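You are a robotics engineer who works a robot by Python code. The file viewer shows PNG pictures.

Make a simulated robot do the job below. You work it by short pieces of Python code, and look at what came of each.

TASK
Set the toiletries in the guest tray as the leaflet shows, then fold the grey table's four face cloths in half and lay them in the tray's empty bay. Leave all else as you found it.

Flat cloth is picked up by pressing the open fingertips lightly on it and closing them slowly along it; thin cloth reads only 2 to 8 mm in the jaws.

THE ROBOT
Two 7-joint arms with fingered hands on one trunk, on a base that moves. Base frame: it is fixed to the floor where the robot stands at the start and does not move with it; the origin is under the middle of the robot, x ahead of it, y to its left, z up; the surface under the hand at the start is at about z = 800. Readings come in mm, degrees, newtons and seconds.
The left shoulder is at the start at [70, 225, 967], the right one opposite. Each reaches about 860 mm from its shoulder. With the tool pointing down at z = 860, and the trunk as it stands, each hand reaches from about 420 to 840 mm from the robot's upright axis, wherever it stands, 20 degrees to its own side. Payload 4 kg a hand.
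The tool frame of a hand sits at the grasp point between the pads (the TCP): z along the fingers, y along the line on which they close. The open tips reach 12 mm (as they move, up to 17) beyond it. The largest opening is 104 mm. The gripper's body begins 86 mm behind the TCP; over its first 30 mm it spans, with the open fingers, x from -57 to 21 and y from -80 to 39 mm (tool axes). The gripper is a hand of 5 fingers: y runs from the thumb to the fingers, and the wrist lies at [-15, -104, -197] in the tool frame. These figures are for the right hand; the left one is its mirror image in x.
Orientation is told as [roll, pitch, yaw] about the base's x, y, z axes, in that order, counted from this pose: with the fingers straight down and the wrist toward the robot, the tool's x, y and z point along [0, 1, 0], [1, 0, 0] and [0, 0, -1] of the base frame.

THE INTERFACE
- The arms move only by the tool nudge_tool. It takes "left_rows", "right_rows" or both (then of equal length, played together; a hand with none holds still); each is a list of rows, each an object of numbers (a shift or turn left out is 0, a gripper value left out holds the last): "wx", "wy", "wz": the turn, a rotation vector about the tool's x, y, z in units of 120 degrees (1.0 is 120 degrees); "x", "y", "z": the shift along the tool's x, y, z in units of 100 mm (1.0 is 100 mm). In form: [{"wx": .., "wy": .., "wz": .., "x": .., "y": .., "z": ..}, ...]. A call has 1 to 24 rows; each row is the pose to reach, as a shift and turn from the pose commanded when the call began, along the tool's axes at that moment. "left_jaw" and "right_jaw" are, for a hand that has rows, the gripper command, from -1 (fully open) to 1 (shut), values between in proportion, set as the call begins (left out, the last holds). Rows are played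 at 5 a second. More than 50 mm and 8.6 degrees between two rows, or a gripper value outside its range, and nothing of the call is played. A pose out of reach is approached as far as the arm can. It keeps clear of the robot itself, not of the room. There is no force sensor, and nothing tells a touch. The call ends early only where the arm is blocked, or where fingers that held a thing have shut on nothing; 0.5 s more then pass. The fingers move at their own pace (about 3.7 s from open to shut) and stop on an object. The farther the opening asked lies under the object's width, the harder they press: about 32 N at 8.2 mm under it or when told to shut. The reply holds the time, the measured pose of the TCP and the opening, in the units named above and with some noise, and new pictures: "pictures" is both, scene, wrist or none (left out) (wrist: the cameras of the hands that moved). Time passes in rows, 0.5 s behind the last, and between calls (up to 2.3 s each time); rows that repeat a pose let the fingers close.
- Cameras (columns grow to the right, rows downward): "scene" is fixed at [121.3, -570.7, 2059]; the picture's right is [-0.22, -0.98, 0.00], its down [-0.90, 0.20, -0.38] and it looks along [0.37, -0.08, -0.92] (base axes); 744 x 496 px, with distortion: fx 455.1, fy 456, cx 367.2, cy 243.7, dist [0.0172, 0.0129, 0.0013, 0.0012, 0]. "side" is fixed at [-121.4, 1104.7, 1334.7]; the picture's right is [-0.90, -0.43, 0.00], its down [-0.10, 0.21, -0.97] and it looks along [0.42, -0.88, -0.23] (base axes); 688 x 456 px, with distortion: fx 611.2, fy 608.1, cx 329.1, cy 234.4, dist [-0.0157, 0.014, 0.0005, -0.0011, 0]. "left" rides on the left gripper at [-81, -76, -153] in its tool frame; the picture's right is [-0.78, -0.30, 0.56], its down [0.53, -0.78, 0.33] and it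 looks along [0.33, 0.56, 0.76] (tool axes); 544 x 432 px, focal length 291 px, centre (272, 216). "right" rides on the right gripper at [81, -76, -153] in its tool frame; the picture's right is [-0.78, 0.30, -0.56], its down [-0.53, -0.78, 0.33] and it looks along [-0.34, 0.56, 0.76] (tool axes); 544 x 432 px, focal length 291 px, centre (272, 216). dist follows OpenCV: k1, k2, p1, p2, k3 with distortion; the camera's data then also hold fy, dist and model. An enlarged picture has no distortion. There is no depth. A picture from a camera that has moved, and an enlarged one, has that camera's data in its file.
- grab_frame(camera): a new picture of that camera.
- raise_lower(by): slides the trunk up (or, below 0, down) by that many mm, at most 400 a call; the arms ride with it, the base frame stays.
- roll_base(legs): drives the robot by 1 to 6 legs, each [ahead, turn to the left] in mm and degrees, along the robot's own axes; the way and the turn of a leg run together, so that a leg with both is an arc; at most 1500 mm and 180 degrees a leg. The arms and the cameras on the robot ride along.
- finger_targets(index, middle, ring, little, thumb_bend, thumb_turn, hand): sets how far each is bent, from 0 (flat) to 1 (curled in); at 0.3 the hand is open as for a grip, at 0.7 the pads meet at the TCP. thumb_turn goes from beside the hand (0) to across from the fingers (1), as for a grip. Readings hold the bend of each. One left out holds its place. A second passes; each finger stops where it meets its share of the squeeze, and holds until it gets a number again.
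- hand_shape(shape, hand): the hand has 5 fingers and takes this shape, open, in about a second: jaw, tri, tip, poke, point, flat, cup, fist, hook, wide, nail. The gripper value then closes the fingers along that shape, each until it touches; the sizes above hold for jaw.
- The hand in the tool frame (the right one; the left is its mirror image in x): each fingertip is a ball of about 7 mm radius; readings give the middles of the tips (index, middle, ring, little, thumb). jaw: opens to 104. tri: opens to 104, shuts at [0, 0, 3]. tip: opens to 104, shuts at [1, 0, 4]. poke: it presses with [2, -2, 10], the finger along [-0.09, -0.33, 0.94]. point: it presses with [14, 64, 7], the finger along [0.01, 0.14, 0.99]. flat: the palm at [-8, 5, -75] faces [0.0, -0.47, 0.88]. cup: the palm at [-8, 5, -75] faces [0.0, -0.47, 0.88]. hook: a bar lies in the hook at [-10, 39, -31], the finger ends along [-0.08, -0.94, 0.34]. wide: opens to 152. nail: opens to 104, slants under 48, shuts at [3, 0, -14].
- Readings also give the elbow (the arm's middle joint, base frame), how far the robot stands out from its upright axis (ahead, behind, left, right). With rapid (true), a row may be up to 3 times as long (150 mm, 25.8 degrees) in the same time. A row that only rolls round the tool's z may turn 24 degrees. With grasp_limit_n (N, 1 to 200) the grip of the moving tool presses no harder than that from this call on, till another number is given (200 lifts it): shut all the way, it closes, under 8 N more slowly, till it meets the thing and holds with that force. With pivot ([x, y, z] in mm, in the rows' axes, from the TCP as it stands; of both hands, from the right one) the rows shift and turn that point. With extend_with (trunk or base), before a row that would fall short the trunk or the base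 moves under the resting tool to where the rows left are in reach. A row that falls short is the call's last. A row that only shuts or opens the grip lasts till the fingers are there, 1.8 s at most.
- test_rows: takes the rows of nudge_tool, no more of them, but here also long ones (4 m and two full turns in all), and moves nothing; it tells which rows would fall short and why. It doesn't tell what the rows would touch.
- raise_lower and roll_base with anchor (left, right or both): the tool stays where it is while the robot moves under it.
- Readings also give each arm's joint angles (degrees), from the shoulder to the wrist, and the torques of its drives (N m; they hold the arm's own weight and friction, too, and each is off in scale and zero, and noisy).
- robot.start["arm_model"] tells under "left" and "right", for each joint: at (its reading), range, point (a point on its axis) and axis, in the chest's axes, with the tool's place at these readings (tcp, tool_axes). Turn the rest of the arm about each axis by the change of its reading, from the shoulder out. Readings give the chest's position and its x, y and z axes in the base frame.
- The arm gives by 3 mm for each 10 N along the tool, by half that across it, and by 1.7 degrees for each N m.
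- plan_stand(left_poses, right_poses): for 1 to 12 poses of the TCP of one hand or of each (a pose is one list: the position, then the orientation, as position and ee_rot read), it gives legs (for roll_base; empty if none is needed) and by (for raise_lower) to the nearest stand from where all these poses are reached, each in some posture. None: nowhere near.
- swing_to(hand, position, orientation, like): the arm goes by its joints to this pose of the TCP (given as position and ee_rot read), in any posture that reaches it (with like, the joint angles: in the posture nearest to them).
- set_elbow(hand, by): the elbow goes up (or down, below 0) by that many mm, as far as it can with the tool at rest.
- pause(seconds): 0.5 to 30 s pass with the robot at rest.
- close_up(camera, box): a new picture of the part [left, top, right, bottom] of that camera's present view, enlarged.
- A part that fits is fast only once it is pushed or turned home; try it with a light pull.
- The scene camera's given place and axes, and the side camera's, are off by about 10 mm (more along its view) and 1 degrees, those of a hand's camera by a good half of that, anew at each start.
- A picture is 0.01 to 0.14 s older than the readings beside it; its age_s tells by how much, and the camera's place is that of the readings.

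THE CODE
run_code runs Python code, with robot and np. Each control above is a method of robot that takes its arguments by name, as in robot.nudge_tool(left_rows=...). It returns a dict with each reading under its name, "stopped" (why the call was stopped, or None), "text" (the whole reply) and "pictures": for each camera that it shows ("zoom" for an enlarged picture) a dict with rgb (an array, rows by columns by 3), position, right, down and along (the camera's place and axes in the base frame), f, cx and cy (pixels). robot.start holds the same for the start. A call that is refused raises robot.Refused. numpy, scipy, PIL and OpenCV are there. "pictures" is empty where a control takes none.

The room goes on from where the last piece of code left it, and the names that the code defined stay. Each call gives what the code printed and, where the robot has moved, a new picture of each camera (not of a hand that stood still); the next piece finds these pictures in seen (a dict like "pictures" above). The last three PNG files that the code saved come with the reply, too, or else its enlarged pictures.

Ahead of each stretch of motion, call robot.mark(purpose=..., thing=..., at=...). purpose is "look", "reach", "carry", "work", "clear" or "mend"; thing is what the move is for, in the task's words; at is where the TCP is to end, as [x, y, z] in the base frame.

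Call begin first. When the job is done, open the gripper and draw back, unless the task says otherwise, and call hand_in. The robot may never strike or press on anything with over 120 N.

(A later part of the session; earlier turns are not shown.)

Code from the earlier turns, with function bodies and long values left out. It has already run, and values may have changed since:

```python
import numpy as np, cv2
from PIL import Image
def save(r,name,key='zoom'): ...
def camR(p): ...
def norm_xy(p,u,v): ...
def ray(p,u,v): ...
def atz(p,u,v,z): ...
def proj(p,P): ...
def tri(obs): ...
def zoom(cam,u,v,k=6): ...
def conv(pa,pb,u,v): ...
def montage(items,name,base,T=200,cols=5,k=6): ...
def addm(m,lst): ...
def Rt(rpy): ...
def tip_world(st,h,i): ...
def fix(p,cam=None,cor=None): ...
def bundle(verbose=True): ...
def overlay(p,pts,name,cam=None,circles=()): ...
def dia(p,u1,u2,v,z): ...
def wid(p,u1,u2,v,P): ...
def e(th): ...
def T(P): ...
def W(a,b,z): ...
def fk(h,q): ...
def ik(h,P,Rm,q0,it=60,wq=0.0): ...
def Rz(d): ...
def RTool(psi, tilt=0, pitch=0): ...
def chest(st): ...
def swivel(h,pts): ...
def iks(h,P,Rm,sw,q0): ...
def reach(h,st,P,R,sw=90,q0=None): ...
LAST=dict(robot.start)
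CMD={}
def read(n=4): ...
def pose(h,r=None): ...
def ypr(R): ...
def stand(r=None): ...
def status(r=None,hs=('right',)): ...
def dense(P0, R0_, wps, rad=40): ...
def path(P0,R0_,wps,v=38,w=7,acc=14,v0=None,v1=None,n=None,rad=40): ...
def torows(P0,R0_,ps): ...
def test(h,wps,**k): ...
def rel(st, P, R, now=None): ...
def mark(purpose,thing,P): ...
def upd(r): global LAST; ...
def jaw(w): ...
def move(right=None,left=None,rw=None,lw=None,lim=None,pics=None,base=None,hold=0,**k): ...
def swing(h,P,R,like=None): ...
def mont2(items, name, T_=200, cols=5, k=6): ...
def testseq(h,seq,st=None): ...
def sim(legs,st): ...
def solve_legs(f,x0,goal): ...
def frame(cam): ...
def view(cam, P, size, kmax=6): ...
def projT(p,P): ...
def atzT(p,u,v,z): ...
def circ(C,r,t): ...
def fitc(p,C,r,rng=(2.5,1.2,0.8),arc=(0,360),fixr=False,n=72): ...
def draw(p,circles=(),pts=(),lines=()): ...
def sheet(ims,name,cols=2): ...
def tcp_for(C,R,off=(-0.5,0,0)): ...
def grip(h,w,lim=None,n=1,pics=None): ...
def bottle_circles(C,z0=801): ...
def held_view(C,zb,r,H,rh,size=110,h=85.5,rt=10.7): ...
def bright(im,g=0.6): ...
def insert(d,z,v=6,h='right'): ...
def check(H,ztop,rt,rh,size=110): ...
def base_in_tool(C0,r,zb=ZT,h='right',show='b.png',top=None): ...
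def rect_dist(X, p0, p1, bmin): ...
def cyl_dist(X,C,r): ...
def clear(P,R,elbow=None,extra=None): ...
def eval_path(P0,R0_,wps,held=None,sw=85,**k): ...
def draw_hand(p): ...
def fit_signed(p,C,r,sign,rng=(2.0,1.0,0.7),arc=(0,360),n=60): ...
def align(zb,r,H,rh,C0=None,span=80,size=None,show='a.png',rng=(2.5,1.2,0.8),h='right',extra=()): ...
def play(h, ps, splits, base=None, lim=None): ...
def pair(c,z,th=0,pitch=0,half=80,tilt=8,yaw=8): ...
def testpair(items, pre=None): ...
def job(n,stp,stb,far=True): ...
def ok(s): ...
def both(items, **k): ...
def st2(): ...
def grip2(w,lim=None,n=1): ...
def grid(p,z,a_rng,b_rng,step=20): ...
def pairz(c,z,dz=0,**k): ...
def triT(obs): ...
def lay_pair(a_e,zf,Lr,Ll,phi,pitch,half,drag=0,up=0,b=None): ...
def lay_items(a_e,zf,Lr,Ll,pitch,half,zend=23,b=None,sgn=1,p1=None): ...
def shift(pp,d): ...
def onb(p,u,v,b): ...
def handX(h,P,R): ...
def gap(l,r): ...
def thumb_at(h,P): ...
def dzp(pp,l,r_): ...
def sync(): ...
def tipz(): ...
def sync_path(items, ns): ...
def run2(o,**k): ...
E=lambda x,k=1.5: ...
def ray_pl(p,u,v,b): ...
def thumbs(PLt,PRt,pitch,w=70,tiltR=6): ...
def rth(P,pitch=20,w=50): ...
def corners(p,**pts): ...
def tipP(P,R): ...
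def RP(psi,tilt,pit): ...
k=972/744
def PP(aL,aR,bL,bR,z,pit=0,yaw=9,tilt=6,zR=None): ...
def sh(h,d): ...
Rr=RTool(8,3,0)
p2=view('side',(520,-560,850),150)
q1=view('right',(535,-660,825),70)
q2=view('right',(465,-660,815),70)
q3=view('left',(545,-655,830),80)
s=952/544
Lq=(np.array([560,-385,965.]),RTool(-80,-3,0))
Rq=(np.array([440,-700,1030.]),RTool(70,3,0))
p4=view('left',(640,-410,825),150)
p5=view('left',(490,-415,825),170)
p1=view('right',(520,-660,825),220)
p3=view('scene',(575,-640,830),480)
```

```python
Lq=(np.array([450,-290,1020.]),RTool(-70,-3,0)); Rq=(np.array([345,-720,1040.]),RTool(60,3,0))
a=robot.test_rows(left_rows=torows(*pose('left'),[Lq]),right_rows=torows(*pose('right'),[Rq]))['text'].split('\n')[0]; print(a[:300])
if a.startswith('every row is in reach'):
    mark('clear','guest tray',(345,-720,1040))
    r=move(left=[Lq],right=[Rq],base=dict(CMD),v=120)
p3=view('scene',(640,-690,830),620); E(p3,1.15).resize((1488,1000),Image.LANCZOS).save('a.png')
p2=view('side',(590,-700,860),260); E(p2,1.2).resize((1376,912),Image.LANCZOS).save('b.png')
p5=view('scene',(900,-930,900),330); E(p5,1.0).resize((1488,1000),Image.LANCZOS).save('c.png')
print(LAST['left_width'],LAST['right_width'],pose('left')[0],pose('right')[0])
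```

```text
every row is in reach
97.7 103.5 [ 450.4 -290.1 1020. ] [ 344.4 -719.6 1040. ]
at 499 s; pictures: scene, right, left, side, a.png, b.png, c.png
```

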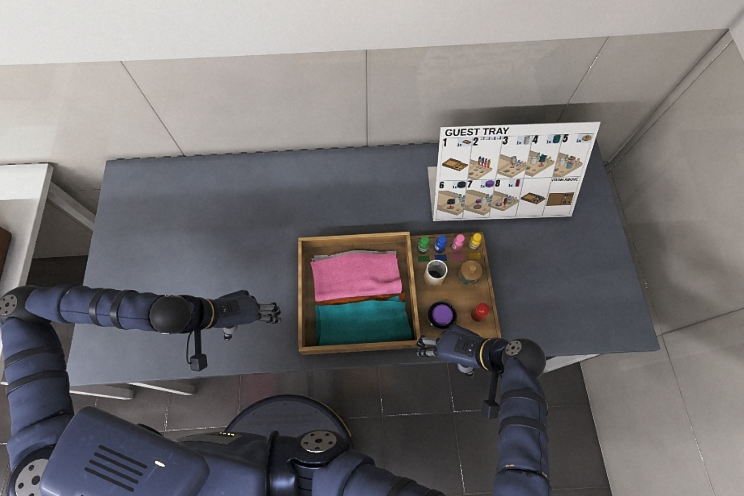

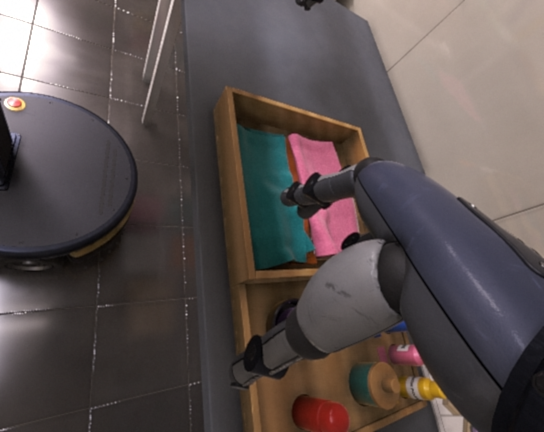

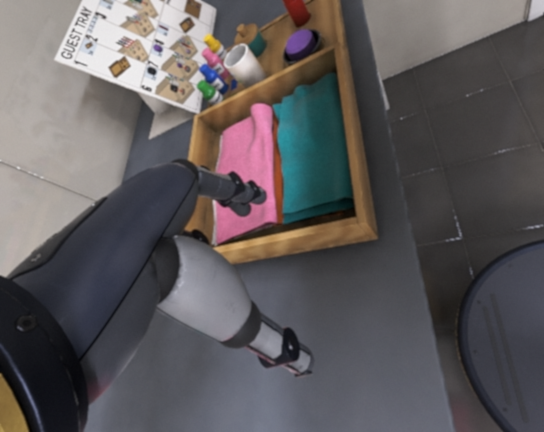

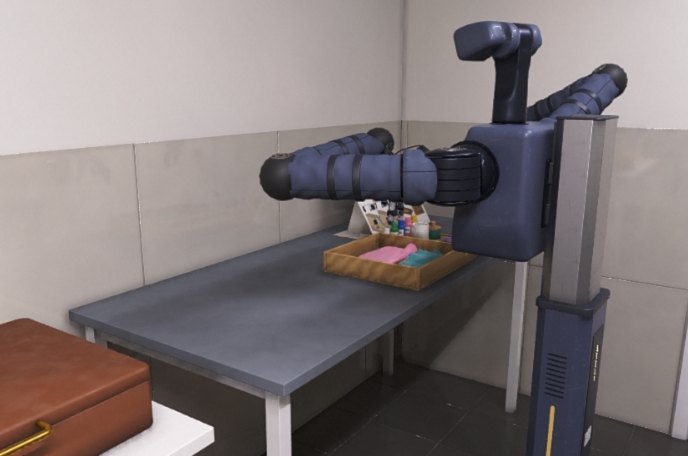

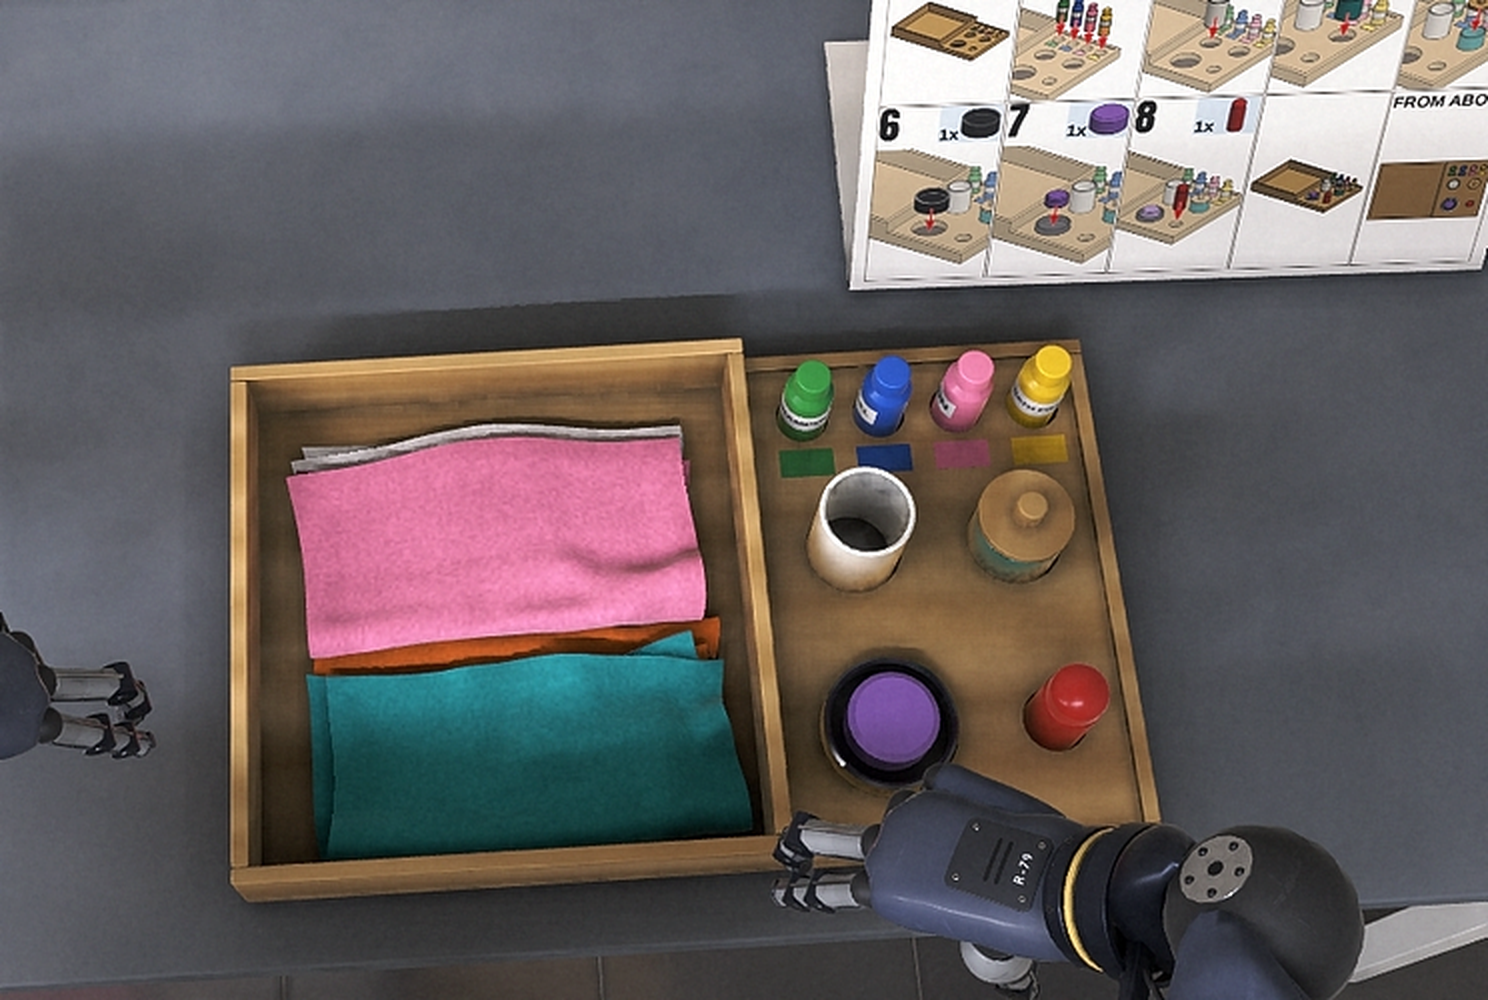

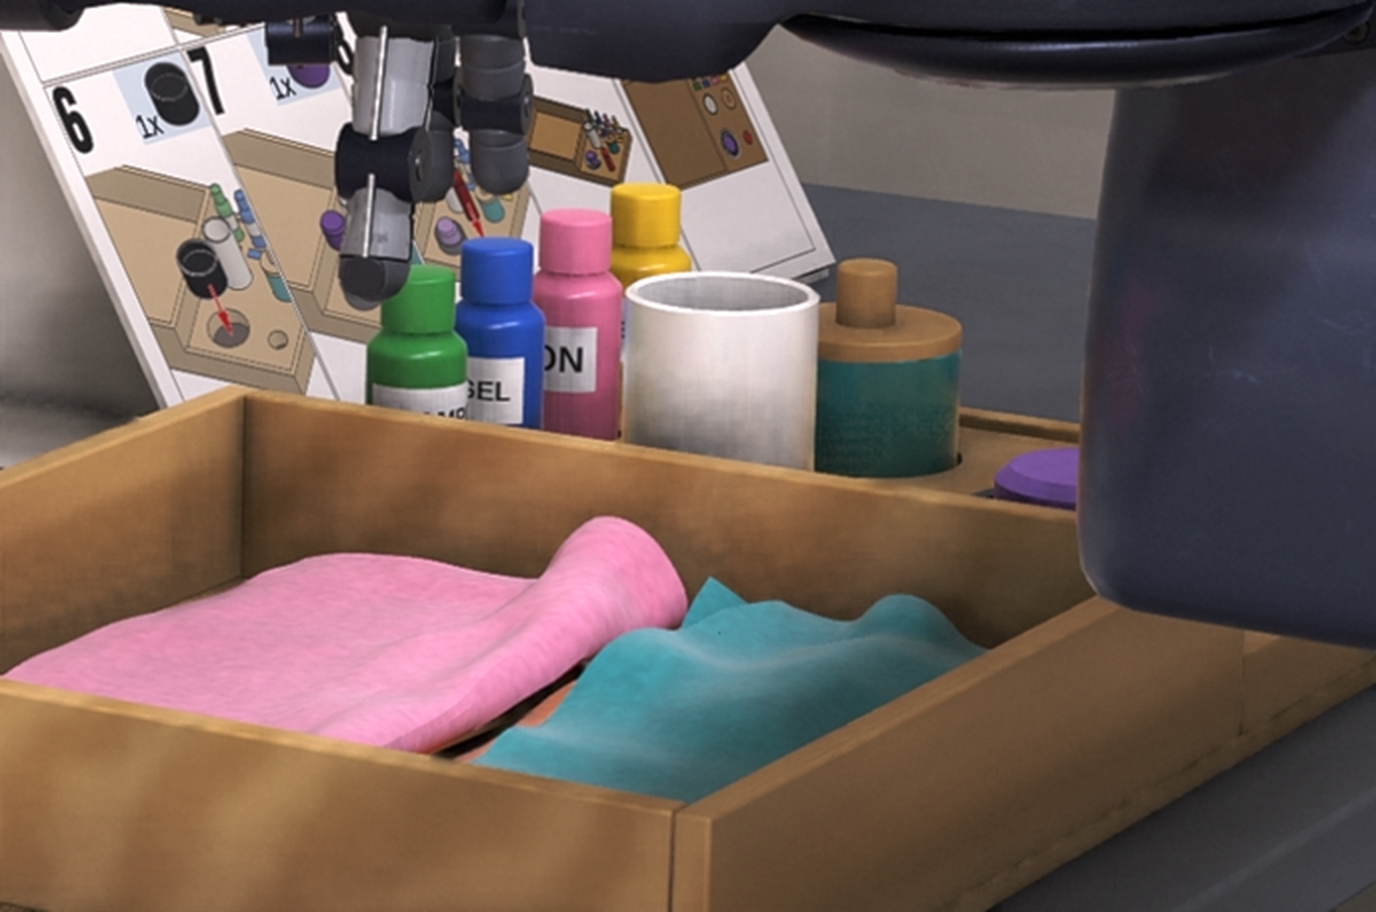

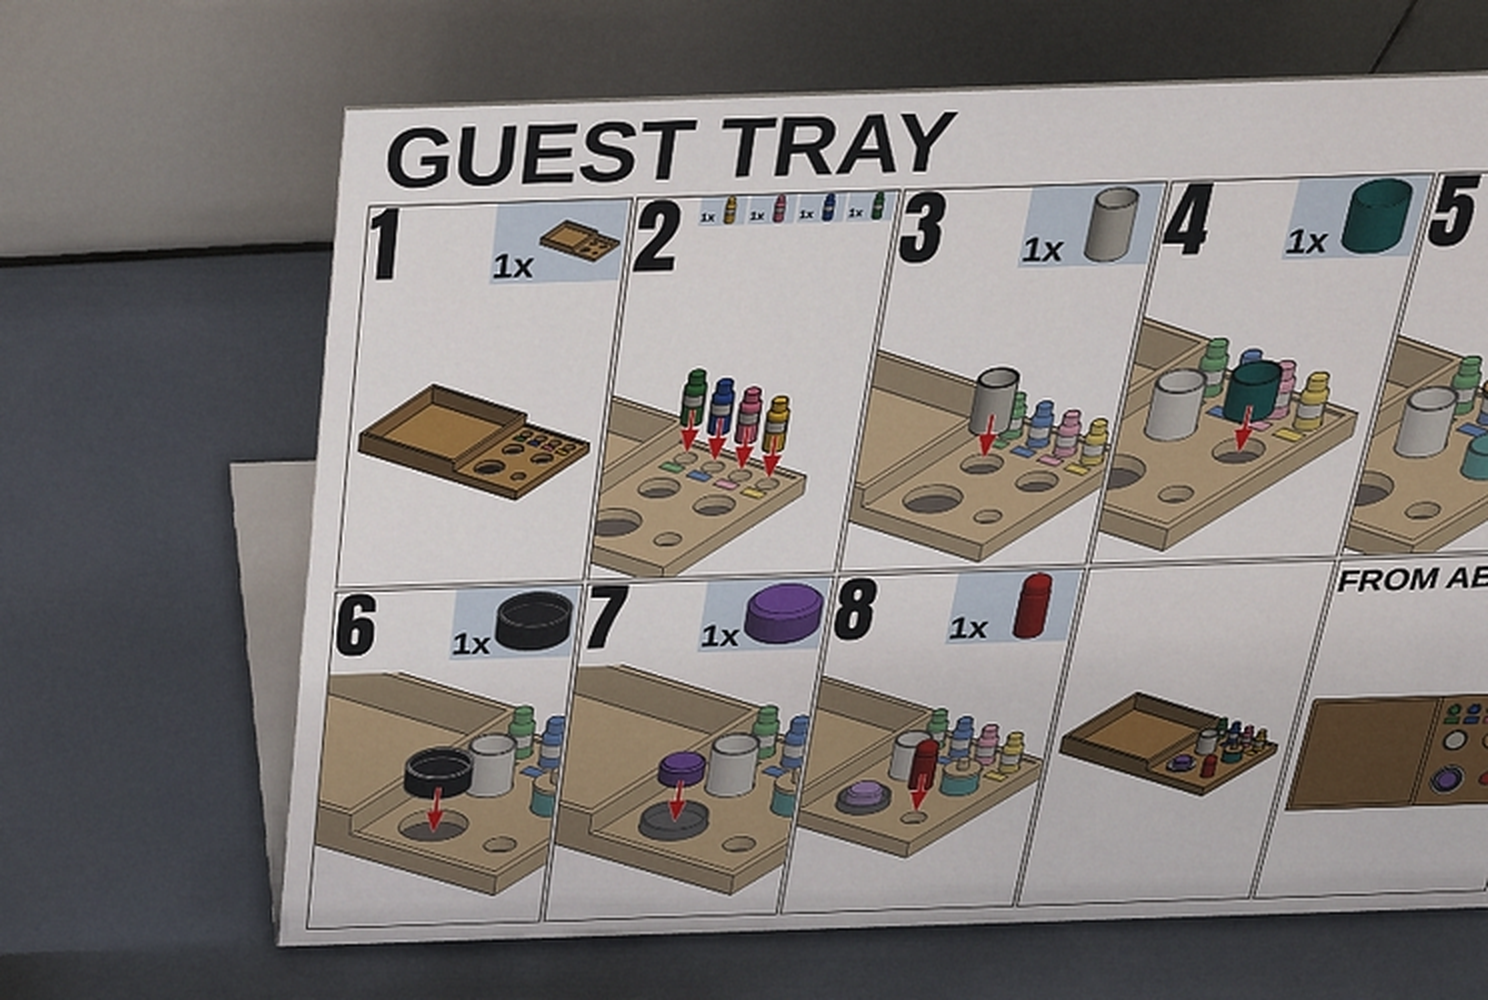

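Request:
hand_in()

```text
Handed in.
```

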